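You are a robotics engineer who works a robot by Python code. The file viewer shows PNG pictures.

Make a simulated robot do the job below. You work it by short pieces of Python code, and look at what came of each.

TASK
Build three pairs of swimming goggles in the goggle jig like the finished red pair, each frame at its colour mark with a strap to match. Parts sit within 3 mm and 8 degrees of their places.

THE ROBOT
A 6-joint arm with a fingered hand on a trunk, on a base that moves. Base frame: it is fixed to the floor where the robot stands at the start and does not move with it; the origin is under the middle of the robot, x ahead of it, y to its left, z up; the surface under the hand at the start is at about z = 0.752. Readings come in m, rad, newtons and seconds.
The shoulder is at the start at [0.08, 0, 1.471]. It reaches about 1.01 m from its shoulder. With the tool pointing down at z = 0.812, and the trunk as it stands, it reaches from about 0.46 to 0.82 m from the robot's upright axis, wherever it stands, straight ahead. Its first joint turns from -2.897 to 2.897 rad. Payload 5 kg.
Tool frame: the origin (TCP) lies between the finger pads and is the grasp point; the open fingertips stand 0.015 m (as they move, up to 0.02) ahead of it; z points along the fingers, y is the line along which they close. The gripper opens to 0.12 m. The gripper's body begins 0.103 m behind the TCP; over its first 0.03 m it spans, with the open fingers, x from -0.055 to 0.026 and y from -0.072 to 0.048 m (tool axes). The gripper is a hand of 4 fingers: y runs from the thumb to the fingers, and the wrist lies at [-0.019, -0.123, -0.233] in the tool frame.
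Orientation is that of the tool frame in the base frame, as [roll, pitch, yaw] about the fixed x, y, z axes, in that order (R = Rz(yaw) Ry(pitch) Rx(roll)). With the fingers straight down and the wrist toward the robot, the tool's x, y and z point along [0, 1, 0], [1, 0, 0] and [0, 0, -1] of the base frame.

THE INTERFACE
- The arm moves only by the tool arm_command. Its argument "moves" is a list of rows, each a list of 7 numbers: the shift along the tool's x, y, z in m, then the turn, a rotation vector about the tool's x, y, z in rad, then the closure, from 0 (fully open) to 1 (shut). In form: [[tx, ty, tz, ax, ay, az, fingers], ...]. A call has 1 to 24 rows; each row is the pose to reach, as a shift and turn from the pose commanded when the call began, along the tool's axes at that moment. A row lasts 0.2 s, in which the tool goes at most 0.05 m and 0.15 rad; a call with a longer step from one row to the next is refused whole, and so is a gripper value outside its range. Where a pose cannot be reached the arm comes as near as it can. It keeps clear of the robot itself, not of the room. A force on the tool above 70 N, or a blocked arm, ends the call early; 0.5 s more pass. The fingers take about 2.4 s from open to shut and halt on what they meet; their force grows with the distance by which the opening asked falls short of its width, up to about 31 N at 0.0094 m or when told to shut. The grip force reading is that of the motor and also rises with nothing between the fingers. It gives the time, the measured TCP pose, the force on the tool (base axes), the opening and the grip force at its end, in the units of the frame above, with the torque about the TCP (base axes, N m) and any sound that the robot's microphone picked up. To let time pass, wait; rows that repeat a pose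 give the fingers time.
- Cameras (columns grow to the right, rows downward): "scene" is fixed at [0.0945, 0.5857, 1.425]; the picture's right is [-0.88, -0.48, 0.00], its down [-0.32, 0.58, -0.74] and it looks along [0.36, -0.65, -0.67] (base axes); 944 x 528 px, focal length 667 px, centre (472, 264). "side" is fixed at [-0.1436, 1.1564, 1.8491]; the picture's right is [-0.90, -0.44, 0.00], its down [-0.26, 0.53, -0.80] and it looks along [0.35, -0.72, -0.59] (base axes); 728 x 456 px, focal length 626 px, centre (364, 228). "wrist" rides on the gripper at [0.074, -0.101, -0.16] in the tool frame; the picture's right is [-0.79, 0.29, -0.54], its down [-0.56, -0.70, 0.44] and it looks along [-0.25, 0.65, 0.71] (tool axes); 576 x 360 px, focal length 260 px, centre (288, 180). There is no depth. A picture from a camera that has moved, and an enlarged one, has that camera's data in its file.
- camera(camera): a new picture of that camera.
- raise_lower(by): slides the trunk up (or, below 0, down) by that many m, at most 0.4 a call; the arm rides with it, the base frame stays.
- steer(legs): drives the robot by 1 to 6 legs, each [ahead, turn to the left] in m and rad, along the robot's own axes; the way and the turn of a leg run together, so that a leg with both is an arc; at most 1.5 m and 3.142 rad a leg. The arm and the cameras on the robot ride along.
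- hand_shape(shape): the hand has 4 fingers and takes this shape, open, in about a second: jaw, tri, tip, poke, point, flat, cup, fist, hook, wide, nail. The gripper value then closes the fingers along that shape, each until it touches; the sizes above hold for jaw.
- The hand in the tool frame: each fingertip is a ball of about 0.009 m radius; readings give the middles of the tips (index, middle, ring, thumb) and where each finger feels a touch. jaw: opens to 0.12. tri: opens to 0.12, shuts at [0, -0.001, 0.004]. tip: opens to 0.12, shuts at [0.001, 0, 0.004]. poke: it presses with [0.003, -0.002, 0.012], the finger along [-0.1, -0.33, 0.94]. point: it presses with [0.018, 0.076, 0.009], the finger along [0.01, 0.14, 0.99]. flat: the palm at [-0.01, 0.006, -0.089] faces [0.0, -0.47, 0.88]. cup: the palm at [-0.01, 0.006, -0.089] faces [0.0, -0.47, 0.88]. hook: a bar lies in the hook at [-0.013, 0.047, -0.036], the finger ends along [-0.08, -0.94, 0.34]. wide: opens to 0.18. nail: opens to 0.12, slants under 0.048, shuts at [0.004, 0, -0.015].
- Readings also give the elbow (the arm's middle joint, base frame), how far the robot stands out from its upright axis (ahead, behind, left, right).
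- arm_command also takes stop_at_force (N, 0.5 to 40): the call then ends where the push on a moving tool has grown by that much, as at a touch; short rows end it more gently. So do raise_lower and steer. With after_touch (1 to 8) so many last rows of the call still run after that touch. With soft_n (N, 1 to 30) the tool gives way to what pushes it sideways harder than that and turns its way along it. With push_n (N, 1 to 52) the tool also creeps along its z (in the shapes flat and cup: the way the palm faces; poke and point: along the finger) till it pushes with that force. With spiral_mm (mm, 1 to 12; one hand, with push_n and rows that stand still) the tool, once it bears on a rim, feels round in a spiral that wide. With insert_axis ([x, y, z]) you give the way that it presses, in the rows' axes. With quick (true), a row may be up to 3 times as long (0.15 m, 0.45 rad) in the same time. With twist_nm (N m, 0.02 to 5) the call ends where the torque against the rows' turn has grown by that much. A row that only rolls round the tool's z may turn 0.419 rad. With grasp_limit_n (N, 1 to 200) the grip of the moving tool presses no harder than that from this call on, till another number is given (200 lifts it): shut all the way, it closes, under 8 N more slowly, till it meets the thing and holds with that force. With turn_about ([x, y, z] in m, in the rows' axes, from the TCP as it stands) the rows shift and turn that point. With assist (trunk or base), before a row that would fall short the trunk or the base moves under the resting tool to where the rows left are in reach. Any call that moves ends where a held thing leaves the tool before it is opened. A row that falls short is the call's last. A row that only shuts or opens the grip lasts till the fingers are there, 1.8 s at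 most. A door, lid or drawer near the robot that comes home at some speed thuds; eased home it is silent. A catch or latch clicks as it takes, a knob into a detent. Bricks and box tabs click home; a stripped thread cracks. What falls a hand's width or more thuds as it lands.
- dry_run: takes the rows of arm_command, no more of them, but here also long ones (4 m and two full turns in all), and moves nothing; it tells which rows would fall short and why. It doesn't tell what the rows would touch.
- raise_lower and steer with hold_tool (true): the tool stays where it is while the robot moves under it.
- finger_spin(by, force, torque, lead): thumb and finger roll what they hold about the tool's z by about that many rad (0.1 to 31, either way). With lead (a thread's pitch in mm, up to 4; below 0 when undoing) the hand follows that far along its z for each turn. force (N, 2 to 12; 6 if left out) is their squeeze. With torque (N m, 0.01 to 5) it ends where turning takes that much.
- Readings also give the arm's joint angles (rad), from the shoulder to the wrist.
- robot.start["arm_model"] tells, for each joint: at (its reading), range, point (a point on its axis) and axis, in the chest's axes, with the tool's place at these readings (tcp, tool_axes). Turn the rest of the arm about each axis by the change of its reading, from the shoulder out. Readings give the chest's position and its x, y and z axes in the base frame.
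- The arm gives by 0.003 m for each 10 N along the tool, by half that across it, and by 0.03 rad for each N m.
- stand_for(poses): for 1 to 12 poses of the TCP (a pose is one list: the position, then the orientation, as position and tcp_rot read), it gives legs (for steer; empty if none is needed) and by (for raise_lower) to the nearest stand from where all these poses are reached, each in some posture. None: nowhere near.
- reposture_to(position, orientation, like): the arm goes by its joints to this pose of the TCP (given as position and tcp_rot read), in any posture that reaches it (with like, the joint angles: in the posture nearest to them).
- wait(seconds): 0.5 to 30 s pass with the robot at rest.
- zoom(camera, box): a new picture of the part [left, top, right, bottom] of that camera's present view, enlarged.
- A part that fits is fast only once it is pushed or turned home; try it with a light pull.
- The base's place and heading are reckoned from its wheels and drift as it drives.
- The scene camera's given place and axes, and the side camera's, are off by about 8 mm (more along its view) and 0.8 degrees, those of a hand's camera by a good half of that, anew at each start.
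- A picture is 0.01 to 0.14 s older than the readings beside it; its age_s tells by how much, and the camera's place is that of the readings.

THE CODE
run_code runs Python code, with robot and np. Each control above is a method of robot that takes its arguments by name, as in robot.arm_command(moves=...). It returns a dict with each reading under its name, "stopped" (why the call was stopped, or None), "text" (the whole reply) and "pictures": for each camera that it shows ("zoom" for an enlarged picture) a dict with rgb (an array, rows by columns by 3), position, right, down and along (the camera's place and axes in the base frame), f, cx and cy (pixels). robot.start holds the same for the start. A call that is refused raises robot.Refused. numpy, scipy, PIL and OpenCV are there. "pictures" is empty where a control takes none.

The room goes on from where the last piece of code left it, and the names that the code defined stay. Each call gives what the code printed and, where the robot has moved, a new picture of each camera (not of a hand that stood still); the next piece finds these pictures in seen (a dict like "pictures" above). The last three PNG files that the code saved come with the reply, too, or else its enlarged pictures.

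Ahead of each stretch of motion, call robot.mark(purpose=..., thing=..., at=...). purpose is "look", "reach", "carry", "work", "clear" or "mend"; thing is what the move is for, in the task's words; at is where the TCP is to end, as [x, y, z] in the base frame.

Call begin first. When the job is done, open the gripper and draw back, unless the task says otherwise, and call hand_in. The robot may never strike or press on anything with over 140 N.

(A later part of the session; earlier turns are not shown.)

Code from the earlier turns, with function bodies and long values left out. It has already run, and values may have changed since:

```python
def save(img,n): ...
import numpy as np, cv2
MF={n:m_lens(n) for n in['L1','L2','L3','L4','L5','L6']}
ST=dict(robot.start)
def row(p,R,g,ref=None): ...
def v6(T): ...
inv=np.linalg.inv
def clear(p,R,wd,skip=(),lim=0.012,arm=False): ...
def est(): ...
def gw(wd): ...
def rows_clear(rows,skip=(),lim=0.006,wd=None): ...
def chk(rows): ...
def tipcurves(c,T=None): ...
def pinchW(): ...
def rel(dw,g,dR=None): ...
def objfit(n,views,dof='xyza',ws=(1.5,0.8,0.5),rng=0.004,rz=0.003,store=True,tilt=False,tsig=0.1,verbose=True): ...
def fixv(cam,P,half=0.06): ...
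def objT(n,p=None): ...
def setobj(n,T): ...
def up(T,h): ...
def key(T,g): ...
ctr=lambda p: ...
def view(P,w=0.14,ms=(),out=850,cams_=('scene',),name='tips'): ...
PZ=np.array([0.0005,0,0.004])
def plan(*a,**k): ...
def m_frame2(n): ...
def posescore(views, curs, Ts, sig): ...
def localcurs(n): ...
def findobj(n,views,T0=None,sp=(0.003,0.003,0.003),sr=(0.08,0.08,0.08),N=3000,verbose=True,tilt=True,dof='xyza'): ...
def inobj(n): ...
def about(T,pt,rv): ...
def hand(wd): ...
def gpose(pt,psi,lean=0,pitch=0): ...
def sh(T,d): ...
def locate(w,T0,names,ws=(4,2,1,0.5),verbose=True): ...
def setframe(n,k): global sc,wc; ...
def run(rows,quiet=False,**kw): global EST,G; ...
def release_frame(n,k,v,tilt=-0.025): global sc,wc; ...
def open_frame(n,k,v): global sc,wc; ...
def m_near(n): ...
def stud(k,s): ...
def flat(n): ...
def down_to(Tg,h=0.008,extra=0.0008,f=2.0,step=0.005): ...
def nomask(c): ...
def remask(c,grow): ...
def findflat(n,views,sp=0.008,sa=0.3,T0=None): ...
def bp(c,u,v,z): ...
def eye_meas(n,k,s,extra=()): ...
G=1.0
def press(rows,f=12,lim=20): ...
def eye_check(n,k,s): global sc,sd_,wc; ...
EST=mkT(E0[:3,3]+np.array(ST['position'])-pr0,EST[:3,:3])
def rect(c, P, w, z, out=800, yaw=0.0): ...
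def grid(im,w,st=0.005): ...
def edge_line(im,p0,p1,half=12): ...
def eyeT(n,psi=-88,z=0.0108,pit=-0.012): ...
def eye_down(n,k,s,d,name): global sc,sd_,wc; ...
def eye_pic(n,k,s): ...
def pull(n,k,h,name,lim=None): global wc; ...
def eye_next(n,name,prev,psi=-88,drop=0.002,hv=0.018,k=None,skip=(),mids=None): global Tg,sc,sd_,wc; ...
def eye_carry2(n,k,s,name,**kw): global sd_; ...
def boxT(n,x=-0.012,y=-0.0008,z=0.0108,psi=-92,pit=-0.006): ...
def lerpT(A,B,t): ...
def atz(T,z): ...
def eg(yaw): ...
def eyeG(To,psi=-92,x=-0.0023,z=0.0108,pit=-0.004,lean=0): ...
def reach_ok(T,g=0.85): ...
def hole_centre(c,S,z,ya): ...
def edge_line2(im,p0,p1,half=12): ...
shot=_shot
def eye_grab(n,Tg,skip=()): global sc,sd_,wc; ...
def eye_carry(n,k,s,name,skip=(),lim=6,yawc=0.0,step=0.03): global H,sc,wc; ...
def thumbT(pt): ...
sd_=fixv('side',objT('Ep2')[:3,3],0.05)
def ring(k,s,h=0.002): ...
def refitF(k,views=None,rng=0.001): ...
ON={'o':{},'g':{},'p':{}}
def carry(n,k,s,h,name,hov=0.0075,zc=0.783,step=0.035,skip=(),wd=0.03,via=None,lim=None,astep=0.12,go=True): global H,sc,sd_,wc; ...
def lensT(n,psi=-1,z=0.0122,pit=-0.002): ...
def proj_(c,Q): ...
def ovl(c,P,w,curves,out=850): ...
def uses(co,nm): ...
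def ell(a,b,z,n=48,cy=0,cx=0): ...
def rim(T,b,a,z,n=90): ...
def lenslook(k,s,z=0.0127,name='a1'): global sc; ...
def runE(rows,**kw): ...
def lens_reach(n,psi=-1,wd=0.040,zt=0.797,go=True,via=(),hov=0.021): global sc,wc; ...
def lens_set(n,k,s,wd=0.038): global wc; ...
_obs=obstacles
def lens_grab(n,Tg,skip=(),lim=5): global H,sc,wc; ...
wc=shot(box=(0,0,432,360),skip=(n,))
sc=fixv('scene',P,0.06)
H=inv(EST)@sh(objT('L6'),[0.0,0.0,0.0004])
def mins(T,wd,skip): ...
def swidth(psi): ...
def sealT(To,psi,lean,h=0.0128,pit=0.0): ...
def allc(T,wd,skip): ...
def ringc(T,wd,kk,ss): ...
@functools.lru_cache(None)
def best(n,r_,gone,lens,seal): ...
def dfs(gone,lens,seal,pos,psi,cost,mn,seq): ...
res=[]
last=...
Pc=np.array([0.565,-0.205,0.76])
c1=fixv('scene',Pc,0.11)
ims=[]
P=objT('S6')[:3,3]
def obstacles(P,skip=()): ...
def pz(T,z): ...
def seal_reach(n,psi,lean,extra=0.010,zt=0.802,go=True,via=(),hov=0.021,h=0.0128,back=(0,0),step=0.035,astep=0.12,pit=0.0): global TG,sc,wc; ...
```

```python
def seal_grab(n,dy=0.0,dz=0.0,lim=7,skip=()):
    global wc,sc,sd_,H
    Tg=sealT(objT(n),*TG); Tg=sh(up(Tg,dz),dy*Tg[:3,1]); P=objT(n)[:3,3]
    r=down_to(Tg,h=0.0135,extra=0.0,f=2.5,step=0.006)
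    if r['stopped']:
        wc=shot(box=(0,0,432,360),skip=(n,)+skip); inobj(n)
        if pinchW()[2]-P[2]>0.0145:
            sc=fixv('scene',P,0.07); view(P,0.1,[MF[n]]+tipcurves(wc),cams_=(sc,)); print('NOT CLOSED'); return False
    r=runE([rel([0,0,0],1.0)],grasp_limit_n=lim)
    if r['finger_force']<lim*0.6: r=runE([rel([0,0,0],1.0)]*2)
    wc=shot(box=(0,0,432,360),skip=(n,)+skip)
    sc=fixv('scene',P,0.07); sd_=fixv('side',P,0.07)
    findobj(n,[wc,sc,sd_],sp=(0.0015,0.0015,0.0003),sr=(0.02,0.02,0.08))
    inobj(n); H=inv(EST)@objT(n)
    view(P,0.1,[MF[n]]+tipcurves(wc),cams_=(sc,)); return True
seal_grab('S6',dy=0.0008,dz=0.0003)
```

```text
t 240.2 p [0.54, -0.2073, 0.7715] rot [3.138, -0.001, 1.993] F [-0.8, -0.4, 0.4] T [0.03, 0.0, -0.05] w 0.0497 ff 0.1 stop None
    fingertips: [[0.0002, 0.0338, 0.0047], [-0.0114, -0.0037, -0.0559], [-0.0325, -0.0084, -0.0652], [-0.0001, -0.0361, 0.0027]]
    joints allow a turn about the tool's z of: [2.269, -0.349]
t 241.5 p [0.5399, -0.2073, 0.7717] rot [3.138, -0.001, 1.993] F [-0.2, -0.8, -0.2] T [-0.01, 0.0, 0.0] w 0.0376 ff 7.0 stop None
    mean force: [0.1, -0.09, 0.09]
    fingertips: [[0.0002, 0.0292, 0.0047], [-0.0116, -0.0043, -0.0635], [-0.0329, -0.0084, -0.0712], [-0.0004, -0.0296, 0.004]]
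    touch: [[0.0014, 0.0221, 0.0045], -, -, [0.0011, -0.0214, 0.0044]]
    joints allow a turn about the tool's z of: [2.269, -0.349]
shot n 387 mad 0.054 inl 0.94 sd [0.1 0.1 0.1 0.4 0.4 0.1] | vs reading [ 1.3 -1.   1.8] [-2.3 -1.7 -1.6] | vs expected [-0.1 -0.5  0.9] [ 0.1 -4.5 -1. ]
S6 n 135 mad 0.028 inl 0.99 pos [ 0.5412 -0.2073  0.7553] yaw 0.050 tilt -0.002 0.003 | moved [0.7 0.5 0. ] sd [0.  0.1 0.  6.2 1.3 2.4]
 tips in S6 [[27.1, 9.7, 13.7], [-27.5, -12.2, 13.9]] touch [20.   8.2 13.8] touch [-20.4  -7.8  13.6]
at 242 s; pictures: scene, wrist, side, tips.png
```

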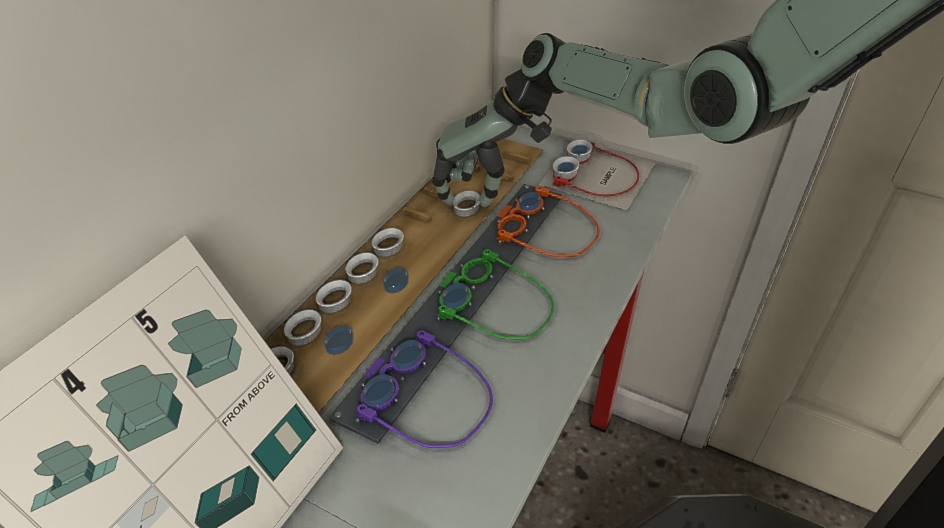

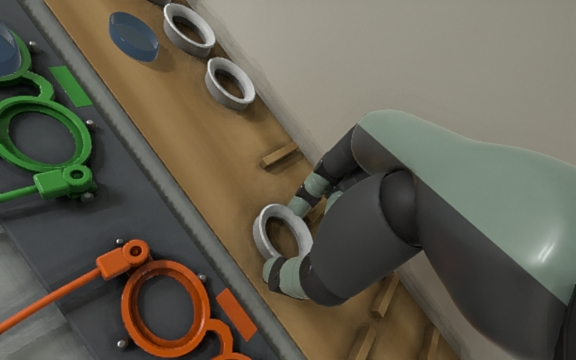

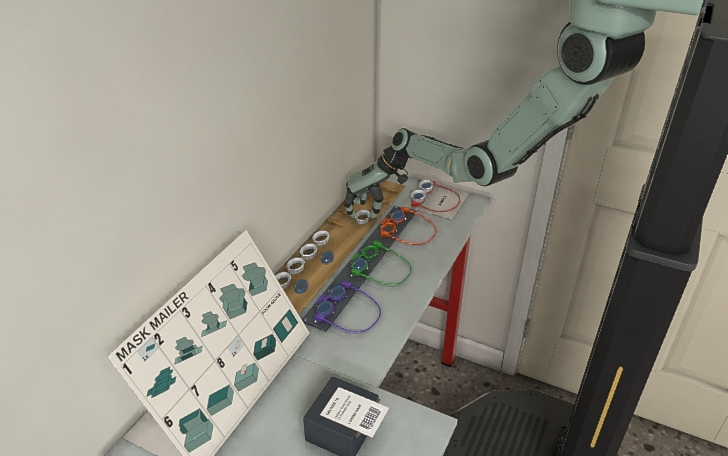

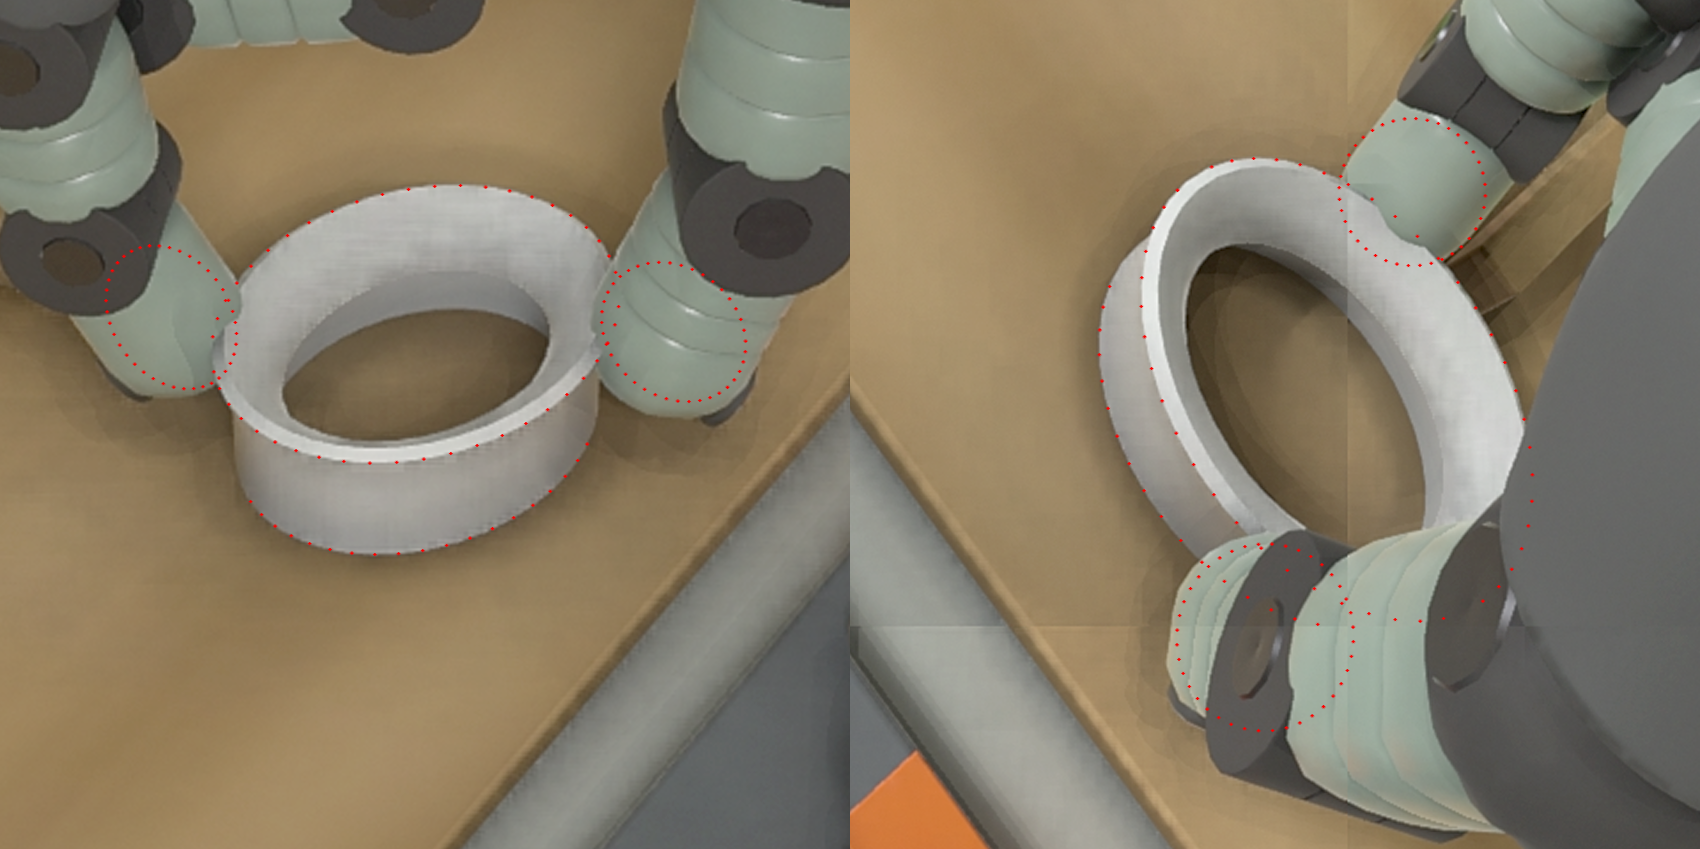

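```python
r=carry('S6','g',1,0.0057,'seal',hov=0.011,zc=0.786,wd=0.04,skip=('L5',))
```

```text
9 True
t 243.8 p [0.4445, -0.002, 0.7924] rot [3.141, 0.001, 1.959] F [0.0, 0.1, -0.9] T [0.01, -0.04, 0.01] w 0.0389 ff 6.9 stop None
    fingertips: [[-0.0001, 0.0285, 0.0047], [-0.0111, -0.0027, -0.07], [-0.0338, -0.0049, -0.0781], [-0.0004, -0.0296, 0.004]]
    touch: [[0.0023, 0.0214, 0.0047], -, -, [0.0011, -0.0223, 0.0044]]
    joints allow a turn about the tool's z of: [3.316, -2.618]
shot n 531 mad 0.071 inl 0.94 sd [0.  0.1 0.  0.2 0.2 0.2] | vs reading [ 1.7 -0.7  1.5] [-1.3 -5.3 -1.6] | vs expected [-0.6 -0.1 -0.6] [-3.8  1.8 -0.8]
pred [-0.6 -0.2 10.4]
S6 n 119 mad 0.052 inl 0.97 pos [ 0.446  -0.0014  0.7762] yaw 0.028 tilt 0.001 0.003 | moved [-0.2  0.3  0.5] sd [0.1 0.1 0.1 6.9 1.5 3.2]
rel [-8.3100e-01  1.5800e-01  1.0897e+01  1.0000e-03  3.0000e-03  1.1000e-02]
 tips in S6 [[26.8, 8.6, 13.2], [-27.5, -12.1, 13.5]] touch [19.3  8.3 13.1] touch [-21.2  -8.2  13.1]
at 244 s; pictures: scene, wrist, side, tips.png
```

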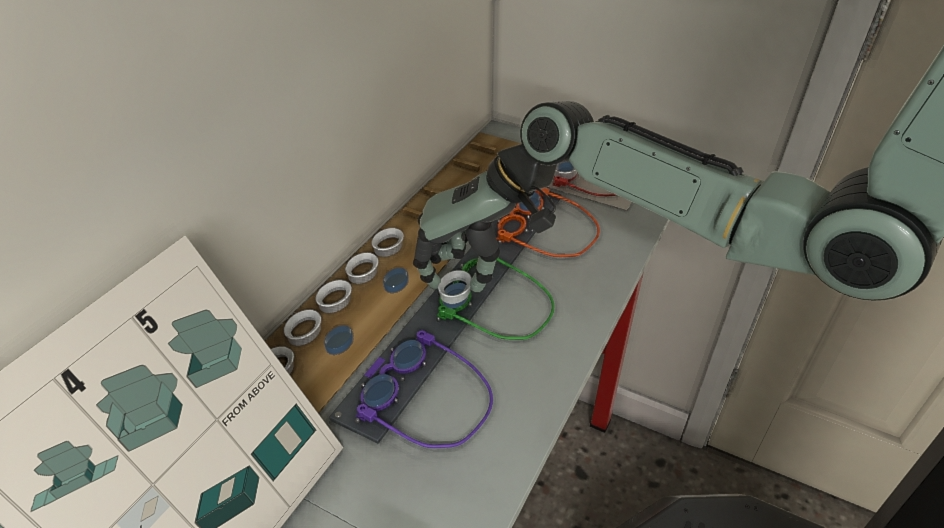

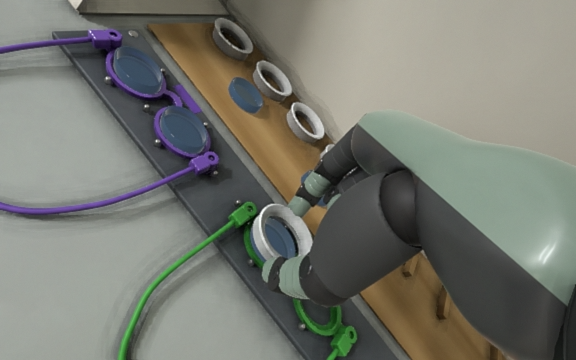

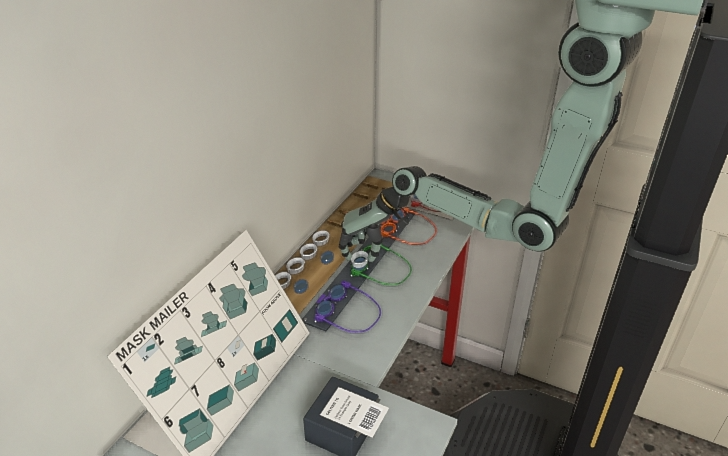

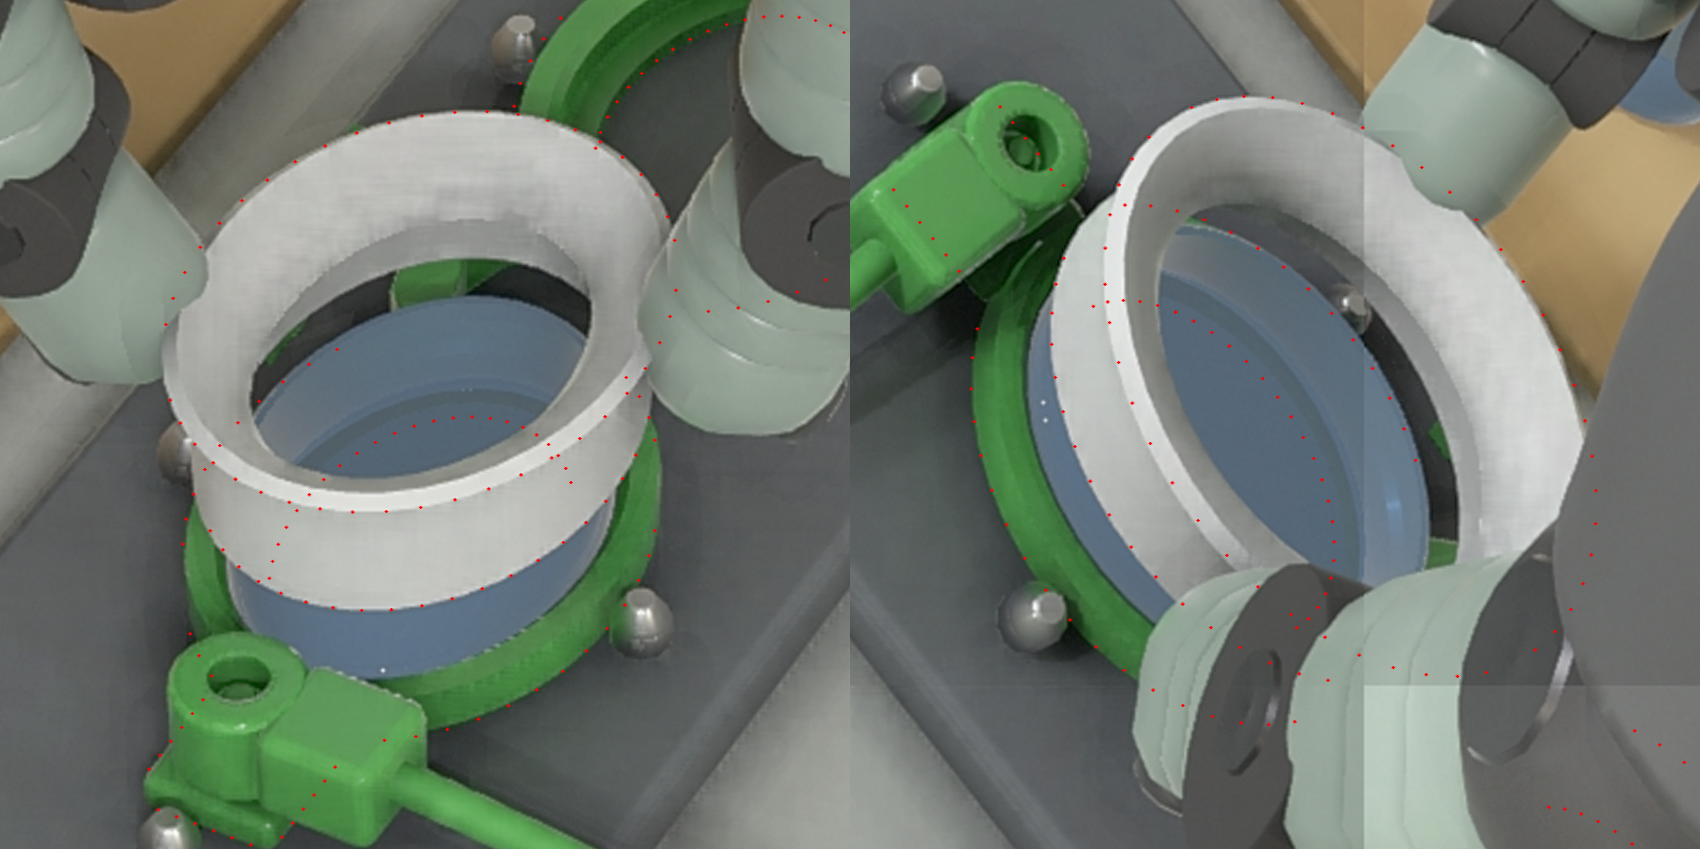

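```python
def seal_look(n,k,s,fit=True):
    global wc,sc,sd_,H
    wc=shot(box=(0,0,432,360),skip=(n,'F'+k,'E'+k+'1','E'+k+'2')+tuple(ON[k]))
    refitF(k,[wc]); P=ring(k,s,0.012)[:3,3]; sc=fixv('scene',P,0.06); sd_=fixv('side',P,0.06)
    findobj(n,[wc,sc,sd_],sp=(0.0008,0.0008,0.001),sr=(0.03,0.03,0.03))
    v=v6(inv(ring(k,s,0))@objT(n)); print('in ring mm',np.round(v[:3]*1000,2),'deg',np.round(np.degrees(v[3:]),1)); inobj(n)
    view(P,0.09,[MF[n]],cams_=(sc,)); return v
def seal_down(n,k,s):
    global H
    H=inv(EST)@objT(n); Tt=ring(k,s,0.0057)@inv(H)
    robot.mark(purpose='carry',thing='seal',at=[float(v) for v in Tt[:3,3]])
    rows=plan([key(up(Tt,0.0082),1.0),key(up(Tt,-0.0012),1.0)],step=0.004,rnd=0.0008)
    E0=EST.copy(); pr0=np.array(ST['position'])
    r=run(rows,stop_at_force=3.0)
    EST[:3,3]=E0[:3,3]+np.array(ST['position'])-pr0
    setobj(n,EST@H); return seal_look(n,k,s)
v=seal_down('S6','g',1)
```

```text
t 245.4 p [0.4452, -0.0026, 0.7827] rot [3.139, 0.007, 1.951] F [0.2, 1.0, -0.6] T [-0.03, 0.02, 0.04] w 0.0396 ff 7.3 stop stopped in row 5: the force on the tool changed by as much as was asked; the commanded pose now lies on the row's line, as far along as the tool got
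    fingertips: [[-0.0001, 0.0285, 0.0047], [-0.0111, -0.0027, -0.07], [-0.0338, -0.0049, -0.0781], [-0.0004, -0.0296, 0.004]]
    touch: [[0.0019, 0.0224, 0.0055], -, -, [0.0006, -0.0218, 0.0036]]
    joints allow a turn about the tool's z of: [3.316, -2.618]
    heard: snap
    stopped in row 5: the force on the tool changed by as much as was asked; the commanded pose now lies on the row's line, as far along as the tool got
shot n 417 mad 0.059 inl 0.93 sd [0.1 0.1 0.1 0.3 0.2 0.2] | vs reading [ 1.3 -0.6  0.5] [-2.4 -2.6 -1.9] | vs expected [-0.4  0.1 -0.9] [-2.4 -2.6 -1.9]
Fg n 61 mad 0.079 inl 0.93 x=0.4472(-0.2,sd0.0) y=-0.0349(-0.4,sd0.1) a=0.0156(-1.5,sd0.8)
S6 n 123 mad 0.042 inl 1.00 pos [ 0.4466 -0.0016  0.7653] yaw 0.008 tilt 0.001 -0.002 | moved [-0.2  0.4 -1.2] sd [0.1 0.1 0.1 6.1 1.5 2.6]
in ring mm [-0.15  0.31  5.67] deg [ 0.  -0.1 -0.4]
 tips in S6 [[26.6, 8.6, 13.4], [-27.5, -12.7, 13.9]] touch [20.2  8.3 12.5] touch [-20.5  -8.9  14.3]
at 245 s; pictures: scene, wrist, side, tips.png
```

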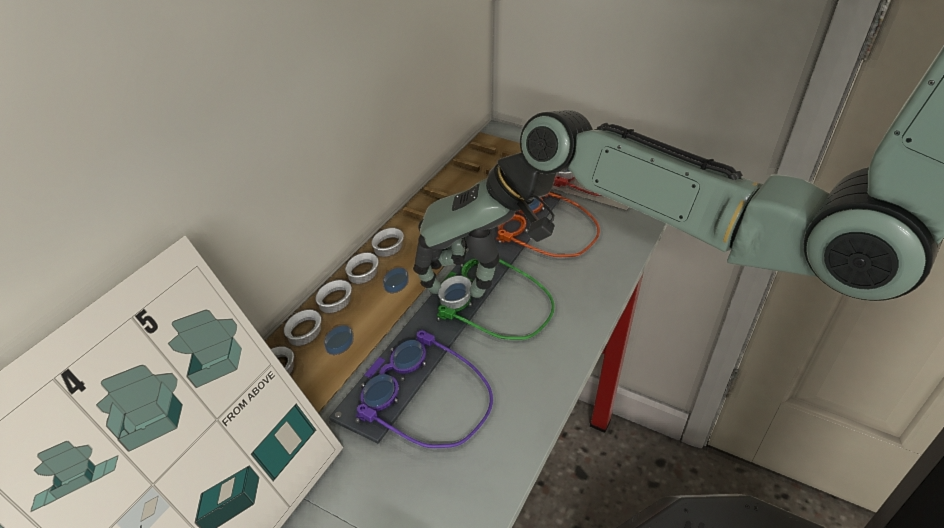

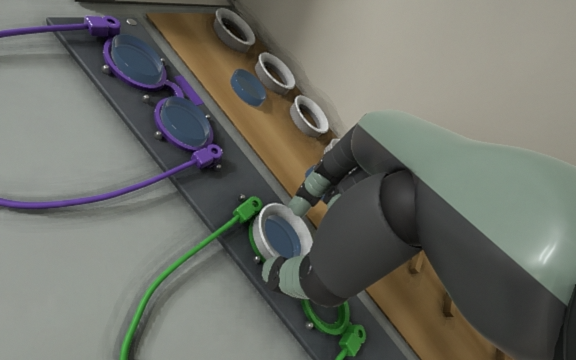

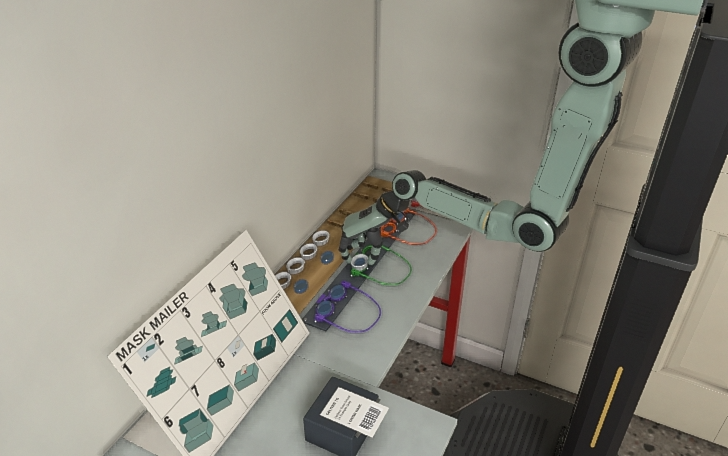

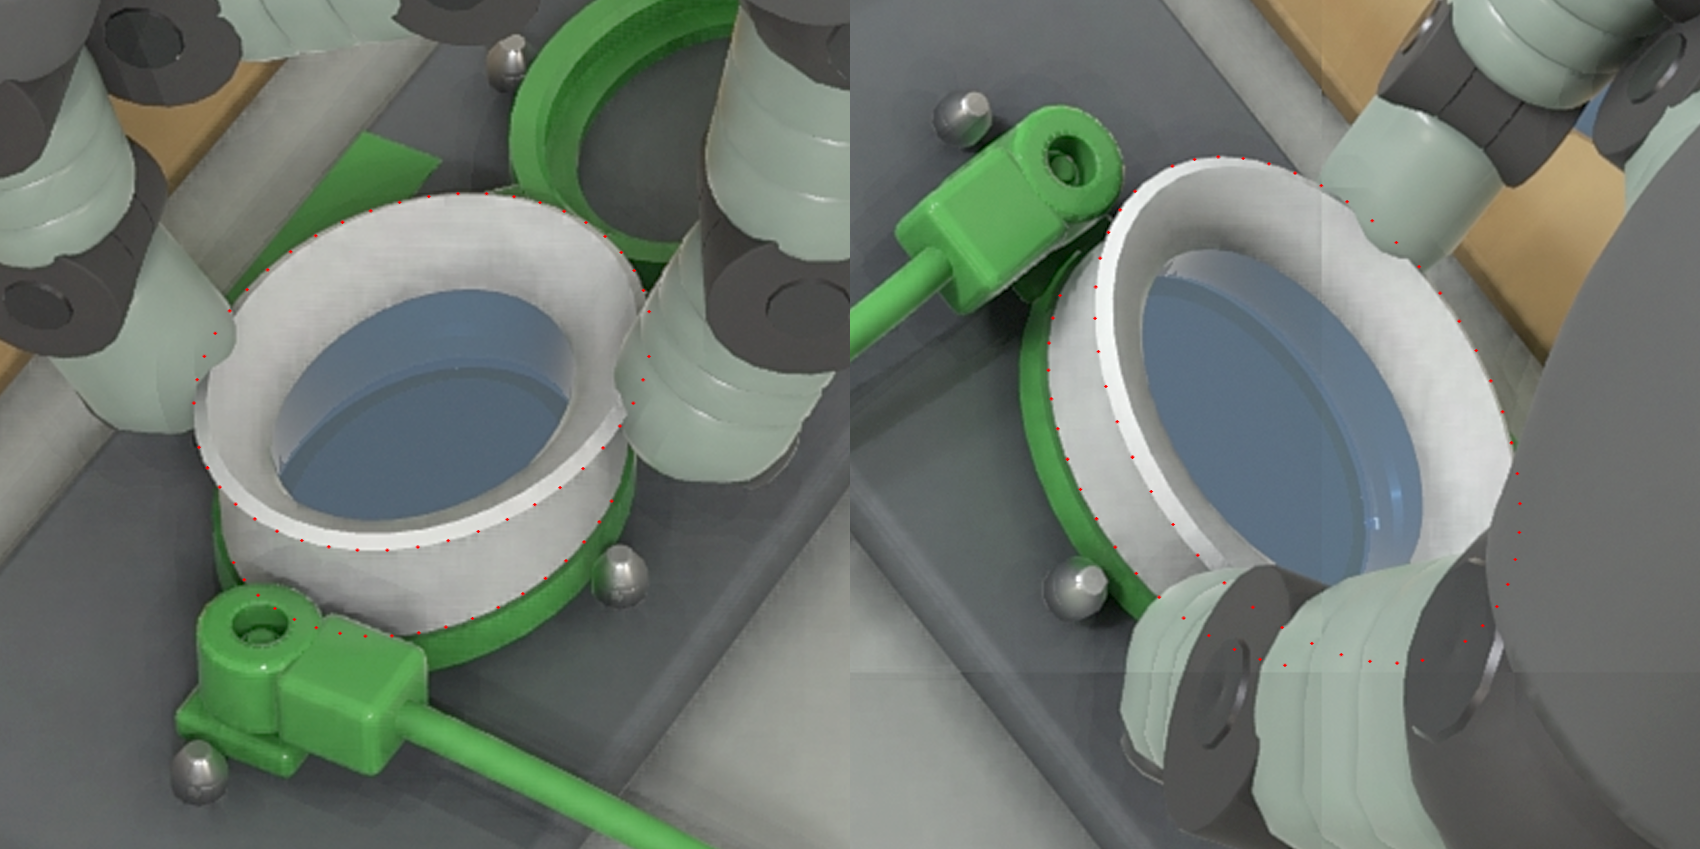

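```python
pull('S6','g',0.0022,'seal')
```

```text
t 246.3 p [0.444, -0.0015, 0.7844] rot [3.139, 0.007, 1.951] F [0.8, -0.5, -1.0] T [-0.01, -0.01, 0.01] w 0.0425 ff 6.6 stop None
    fingertips: [[0.0, 0.0287, 0.0032], [-0.0105, -0.0037, -0.0655], [-0.0325, -0.0069, -0.0743], [0.0, -0.0293, 0.0031]]
    touch: [[0.0029, 0.0234, 0.0043], -, -, [0.001, -0.0219, 0.0029]]
    joints allow a turn about the tool's z of: [3.316, -2.618]
shot n 433 mad 0.066 inl 0.94 sd [0.1 0.1 0.1 0.3 0.2 0.2] | vs reading [ 1.9 -1.7  0.7] [-2.7 -4.7 -2.1] | vs expected [ 0.6 -1.1  0.1] [-0.3 -2.1 -0.2]
Fg n 52 mad 0.066 inl 0.90 x=0.4473(+0.0,sd0.1) y=-0.0350(-0.0,sd0.1) z=0.7606(+1.0,sd0.2) a=0.0236(+8.0,sd1.5) rx=0.0083(+8.3,sd1.9) ry=0.0465(+46.5,sd5.2)
S6 n 83 mad 0.027 inl 0.98 x=0.4464(-0.1,sd0.1) y=-0.0014(+0.2,sd0.1) z=0.7674(+2.1,sd0.1) a=0.0047(-3.4,sd6.5) rx=0.0177(+17.2,sd1.9) ry=-0.0075(-5.9,sd2.9)
part in frame [-3.300e-01  3.359e+01  6.510e+00  1.000e-02 -5.000e-02 -2.000e-02]
at 246 s; pictures: scene, wrist, side, pull.png
```

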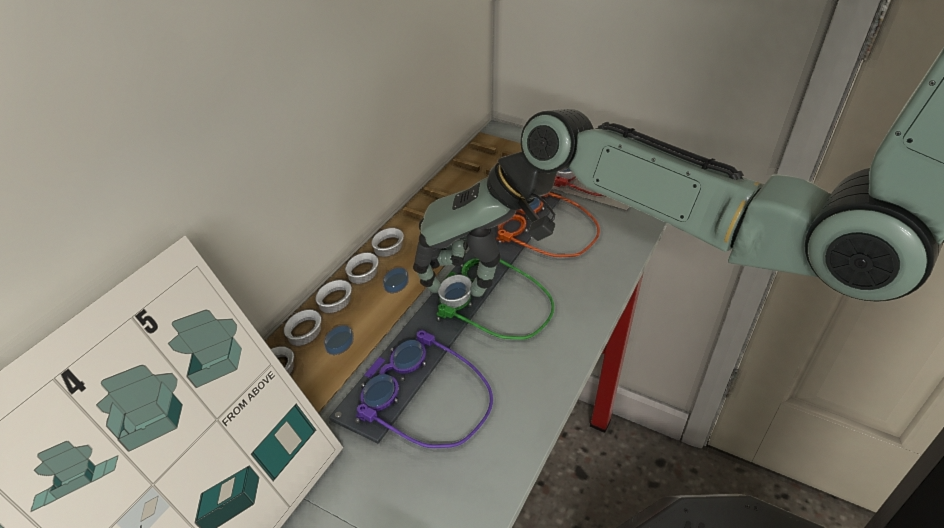

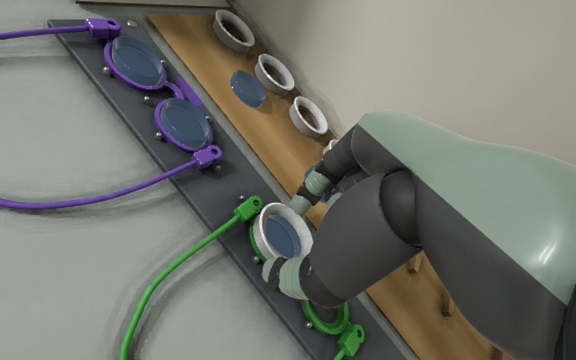

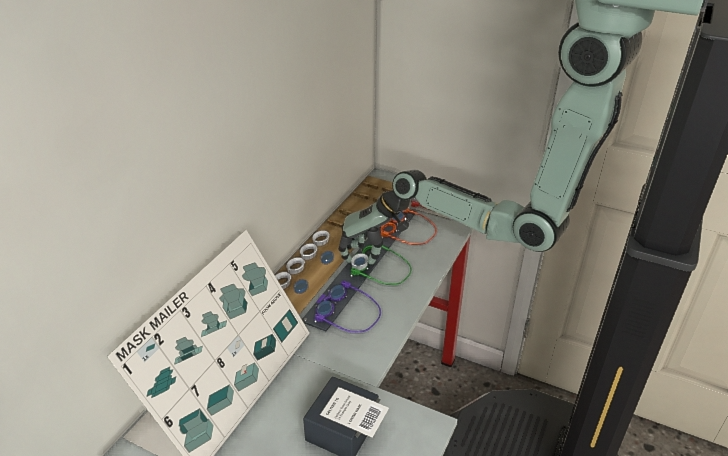

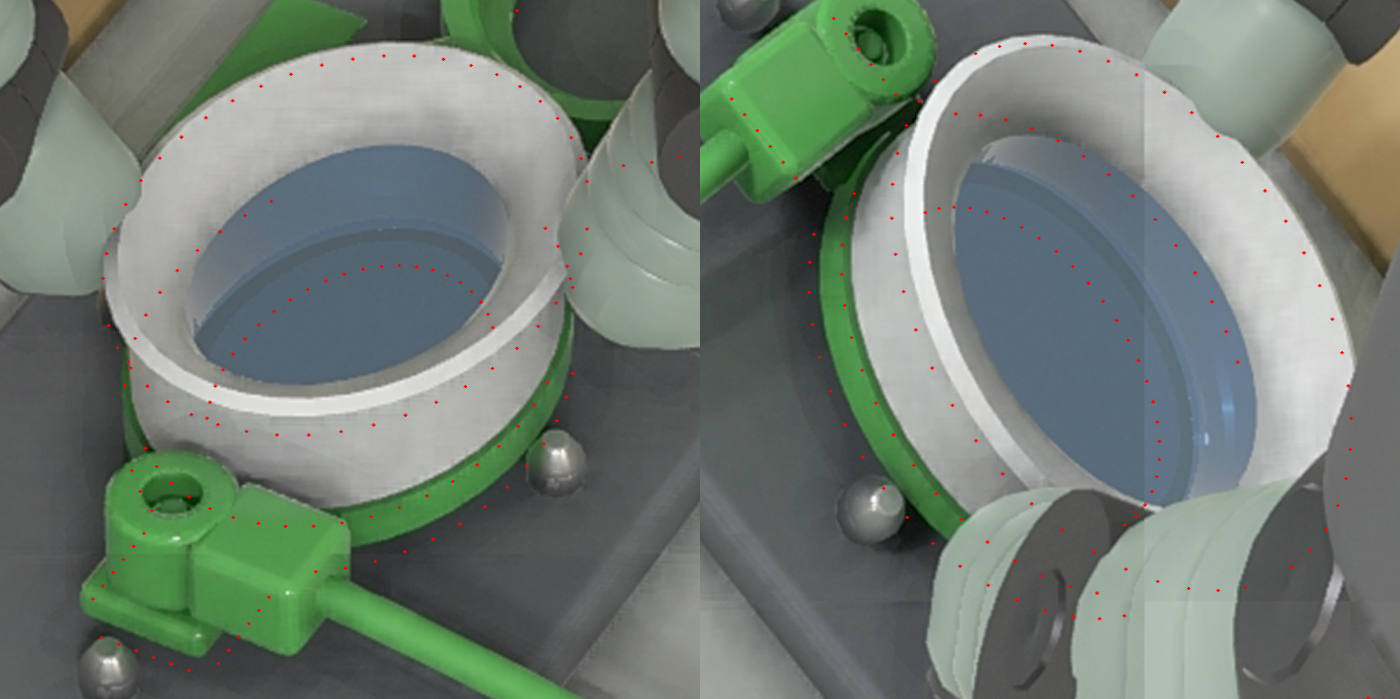

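```python
def seal_release(n,k,s,dz=0.0,extra=0.011):
    global wc
    robot.mark(purpose='clear',thing='seal',at=[float(v) for v in EST[:3,3]+[0,0,dz]])
    g=gw(swidth(TG[0])+extra)
    r=runE(([rel([0,0,dz],1.0)] if abs(dz)>1e-4 else [])+[rel([0,0,dz],g)])
    ON[k][n]=(s,0.0057)
    wc=shot(box=(0,0,432,360),skip=(n,'F'+k,'E'+k+'1','E'+k+'2')+tuple(ON[k])); refitF(k,[wc]); inobj(n)
    P=objT(n)[:3,3]; view(P,0.11,[MF[n],MF['F'+k]],cams_=(fixv('scene',P,0.07),))
seal_release('S6','g',1,dz=-0.0022)
for q in ((-50,25),(-53,25),(-55,25)): seal_reach('S5',*q,go=False,extra=0.011)
```

```text
t 248.2 p [0.4457, -0.0026, 0.781] rot [3.139, 0.007, 1.951] F [0.4, 0.0, 0.1] T [-0.01, -0.01, 0.0] w 0.0511 ff 0.1 stop None
    fingertips: [[0.0003, 0.0351, 0.0057], [-0.0129, -0.0056, -0.0568], [-0.0333, -0.0082, -0.0661], [-0.001, -0.0358, 0.0035]]
    joints allow a turn about the tool's z of: [3.316, -2.618]
shot n 430 mad 0.072 inl 0.93 sd [0.1 0.1 0.1 0.3 0.2 0.2] | vs reading [ 0.1 -0.6  2. ] [-3.  -3.7 -2.3] | vs expected [-1.8  1.1  1.4] [-0.3  1.  -0.2]
Fg n 66 mad 0.070 inl 0.94 x=0.4474(+0.1,sd0.0) y=-0.0347(+0.2,sd0.1) a=0.0230(+7.4,sd0.8)
 tips in S6 [[32.1, 11.0, 12.2], [-34.0, -14.9, 14.1]]
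14 True wd 0.0572
  row 5 / 14 S6/nail:5.1
at grasp: surf/nail:-0.3 wall/idx:7.8
14 True wd 0.0578
  row 5 / 14 S6/nail:5.0
at grasp: surf/nail:-0.3 S4/thb:7.1
15 True wd 0.0583
  row 5 / 15 S6/nail:5.3
  row 6 / 15 S6/nail:5.1
at grasp: surf/nail:-0.3 S4/thb:5.8
at 248 s; pictures: scene, wrist, side, tips.png
```

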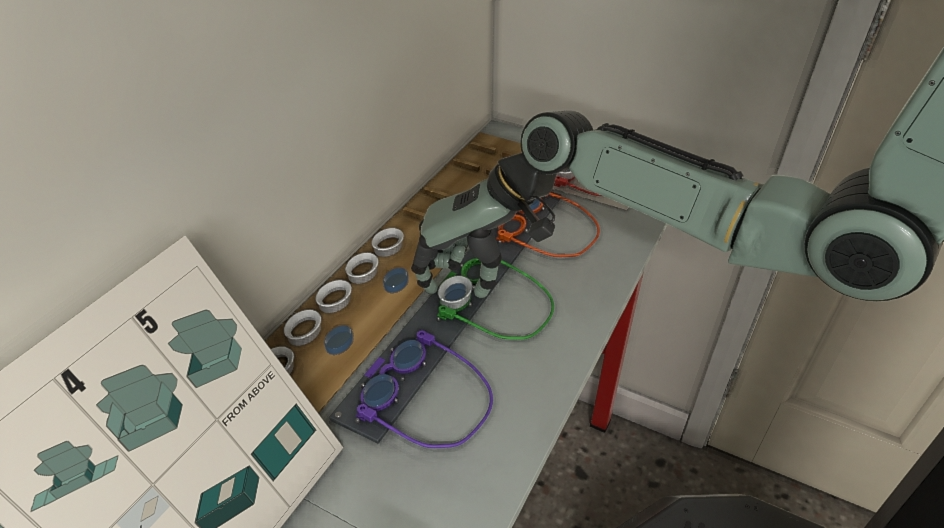

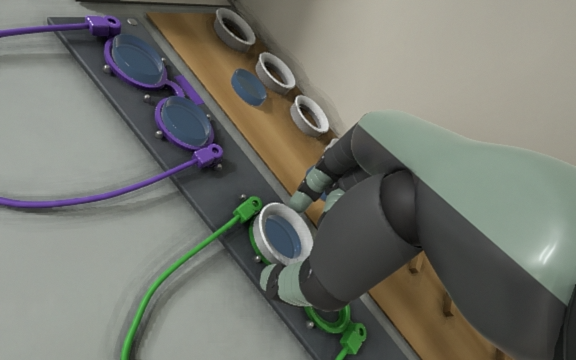

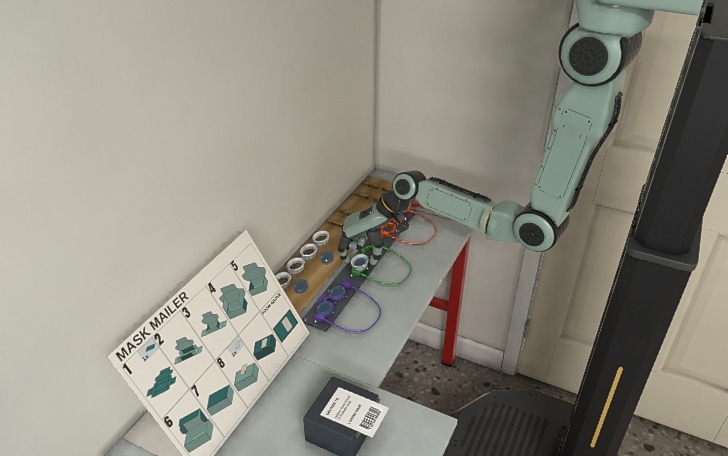

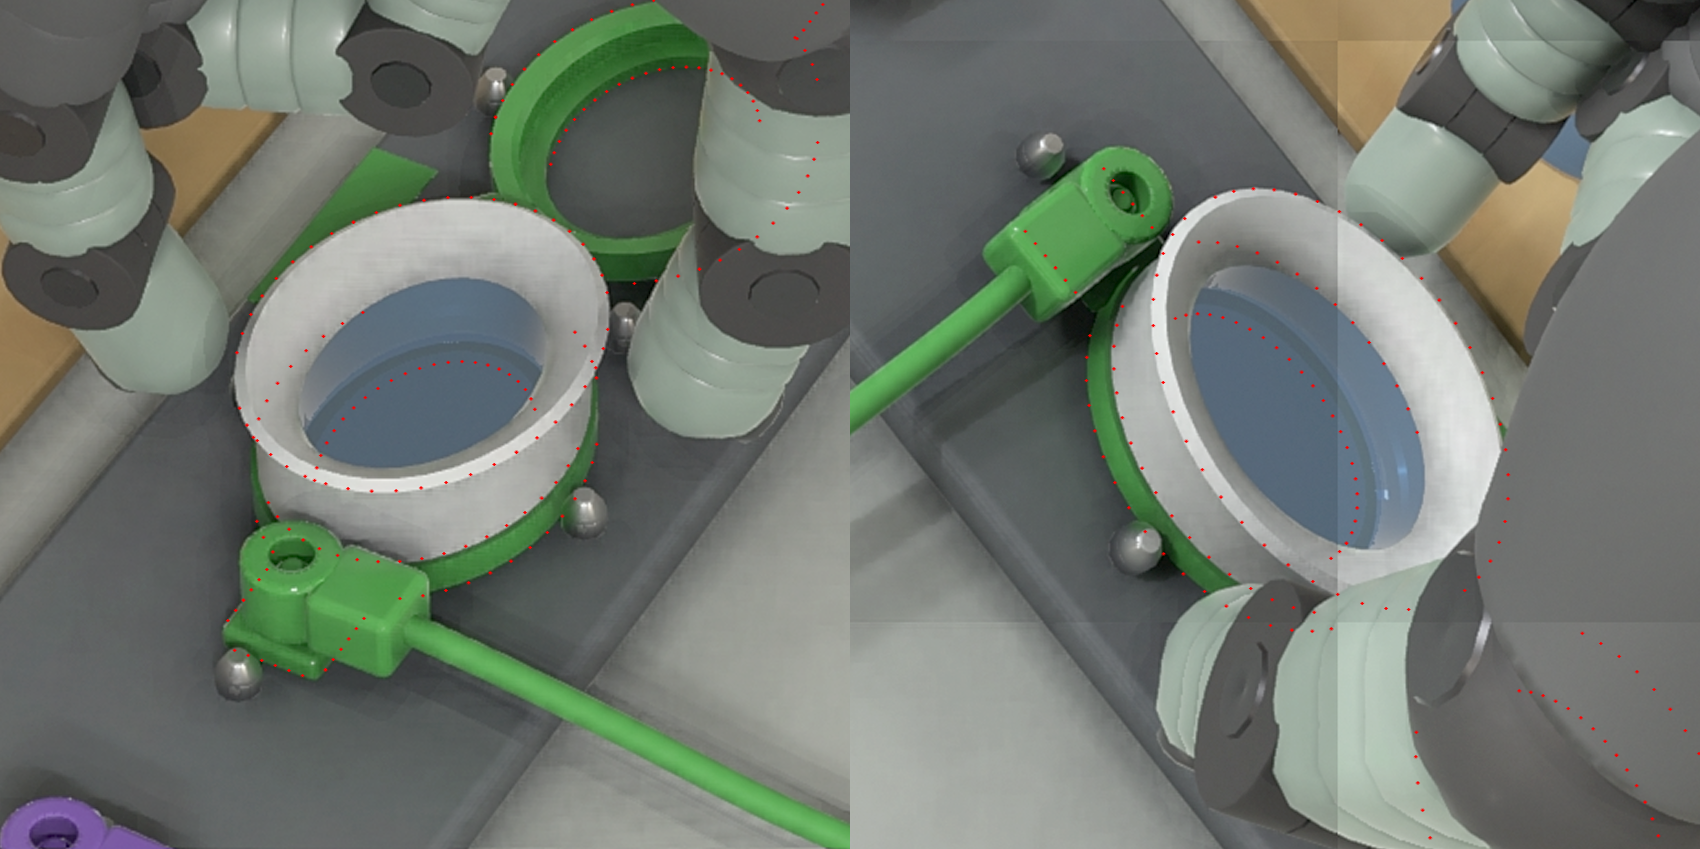

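```python
def seal_reach(n,psi,lean,extra=0.011,zt=0.805,go=True,via=(),hov=0.022,h=0.0135,back=(-0.004,0),step=0.035,astep=0.12,pit=0.0,g0=None):
    global wc,sc,TG
    Tg=sealT(objT(n),psi,lean,h,pit); Th=sh(up(Tg,hov),[back[0],back[1],0]); wd=swidth(psi)+extra; g=gw(wd); d=np.linalg.norm((Th[:3,3]-EST[:3,3])[:2])
    zp=pinchW()[2]; g0=G if g0 is None else g0
    keys=[key(up(EST,0.004),g0),key(pz(EST,max(zp+0.005,zt-0.006)),g0),key(pz(lerpT(EST,Th,min(0.1,0.015/d)),max(zt,zp)),g0)]+[key(T,g) for T in via]+[key(pz(lerpT(EST,Th,1-min(0.1,0.015/d)),zt-0.005),g),key(Th,g)]
    rows=plan(keys,step=step,astep=astep,rnd=0.005); ok=chk(rows); print(len(rows),ok,'wd %.4f'%wd); rows_clear(rows,lim=0.006)
    print('at grasp:',clear(Tg[:3,3],Tg[:3,:3],wd,skip=(n,),lim=0.009))
    if not(ok and go): return
    TG=(psi,lean,h,pit)
    robot.mark(purpose='reach',thing='seal',at=[float(v) for v in Tg[:3,3]])
    r=run(rows); wc=shot(box=(0,0,576,360),skip=(n,))
    if r['stopped']: return
    P=objT(n)[:3,3]; sc=fixv('scene',P,0.07)
    objfit(n,[wc,sc],rng=0.001,rz=0,ws=(0.8,0.5),dof='xya'); inobj(n)
    view(P,0.13,[MF[n]]+tipcurves(wc),cams_=(sc,))
seal_reach('S5',-51,25,g0=gw(0.0573))
```

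```text
14 True wd 0.0574
  row 1 / 14 S6/idx:5.0
at grasp: surf/nail:0.4 S4/thb:8.3 wall/idx:8.4
t 251.4 p [0.5938, -0.0602, 0.7917] rot [-3.132, -0.445, 0.631] F [-0.1, -0.7, 1.0] T [-0.04, 0.01, -0.02] w 0.0572 ff 0.1 stop None
    fingertips: [[0.0001, 0.0383, 0.0043], [-0.0119, -0.0038, -0.0552], [-0.0329, -0.0083, -0.0649], [0.0002, -0.0394, 0.004]]
    joints allow a turn about the tool's z of: [1.571, -0.524]
shot n 110 mad 0.033 inl 1.00 sd [0.3 0.3 0.1 1.3 1.4 0.4] | vs reading [ 2.5 -0.2  2.1] [0.8 0.2 0.3] | vs expected [ 1.5  0.4 -0.5] [12.9 -1.6  1.9]
S5 n 72 mad 0.023 inl 1.00 x=0.6005(+0.0,sd0.0) y=-0.0595(-0.0,sd0.0) a=-0.0475(-0.4,sd5.6)
 tips in S5 [[21.4, -29.6, 34.3], [-27.6, 30.7, 35.3]]
at 251 s; pictures: scene, wrist, side, tips.png
```

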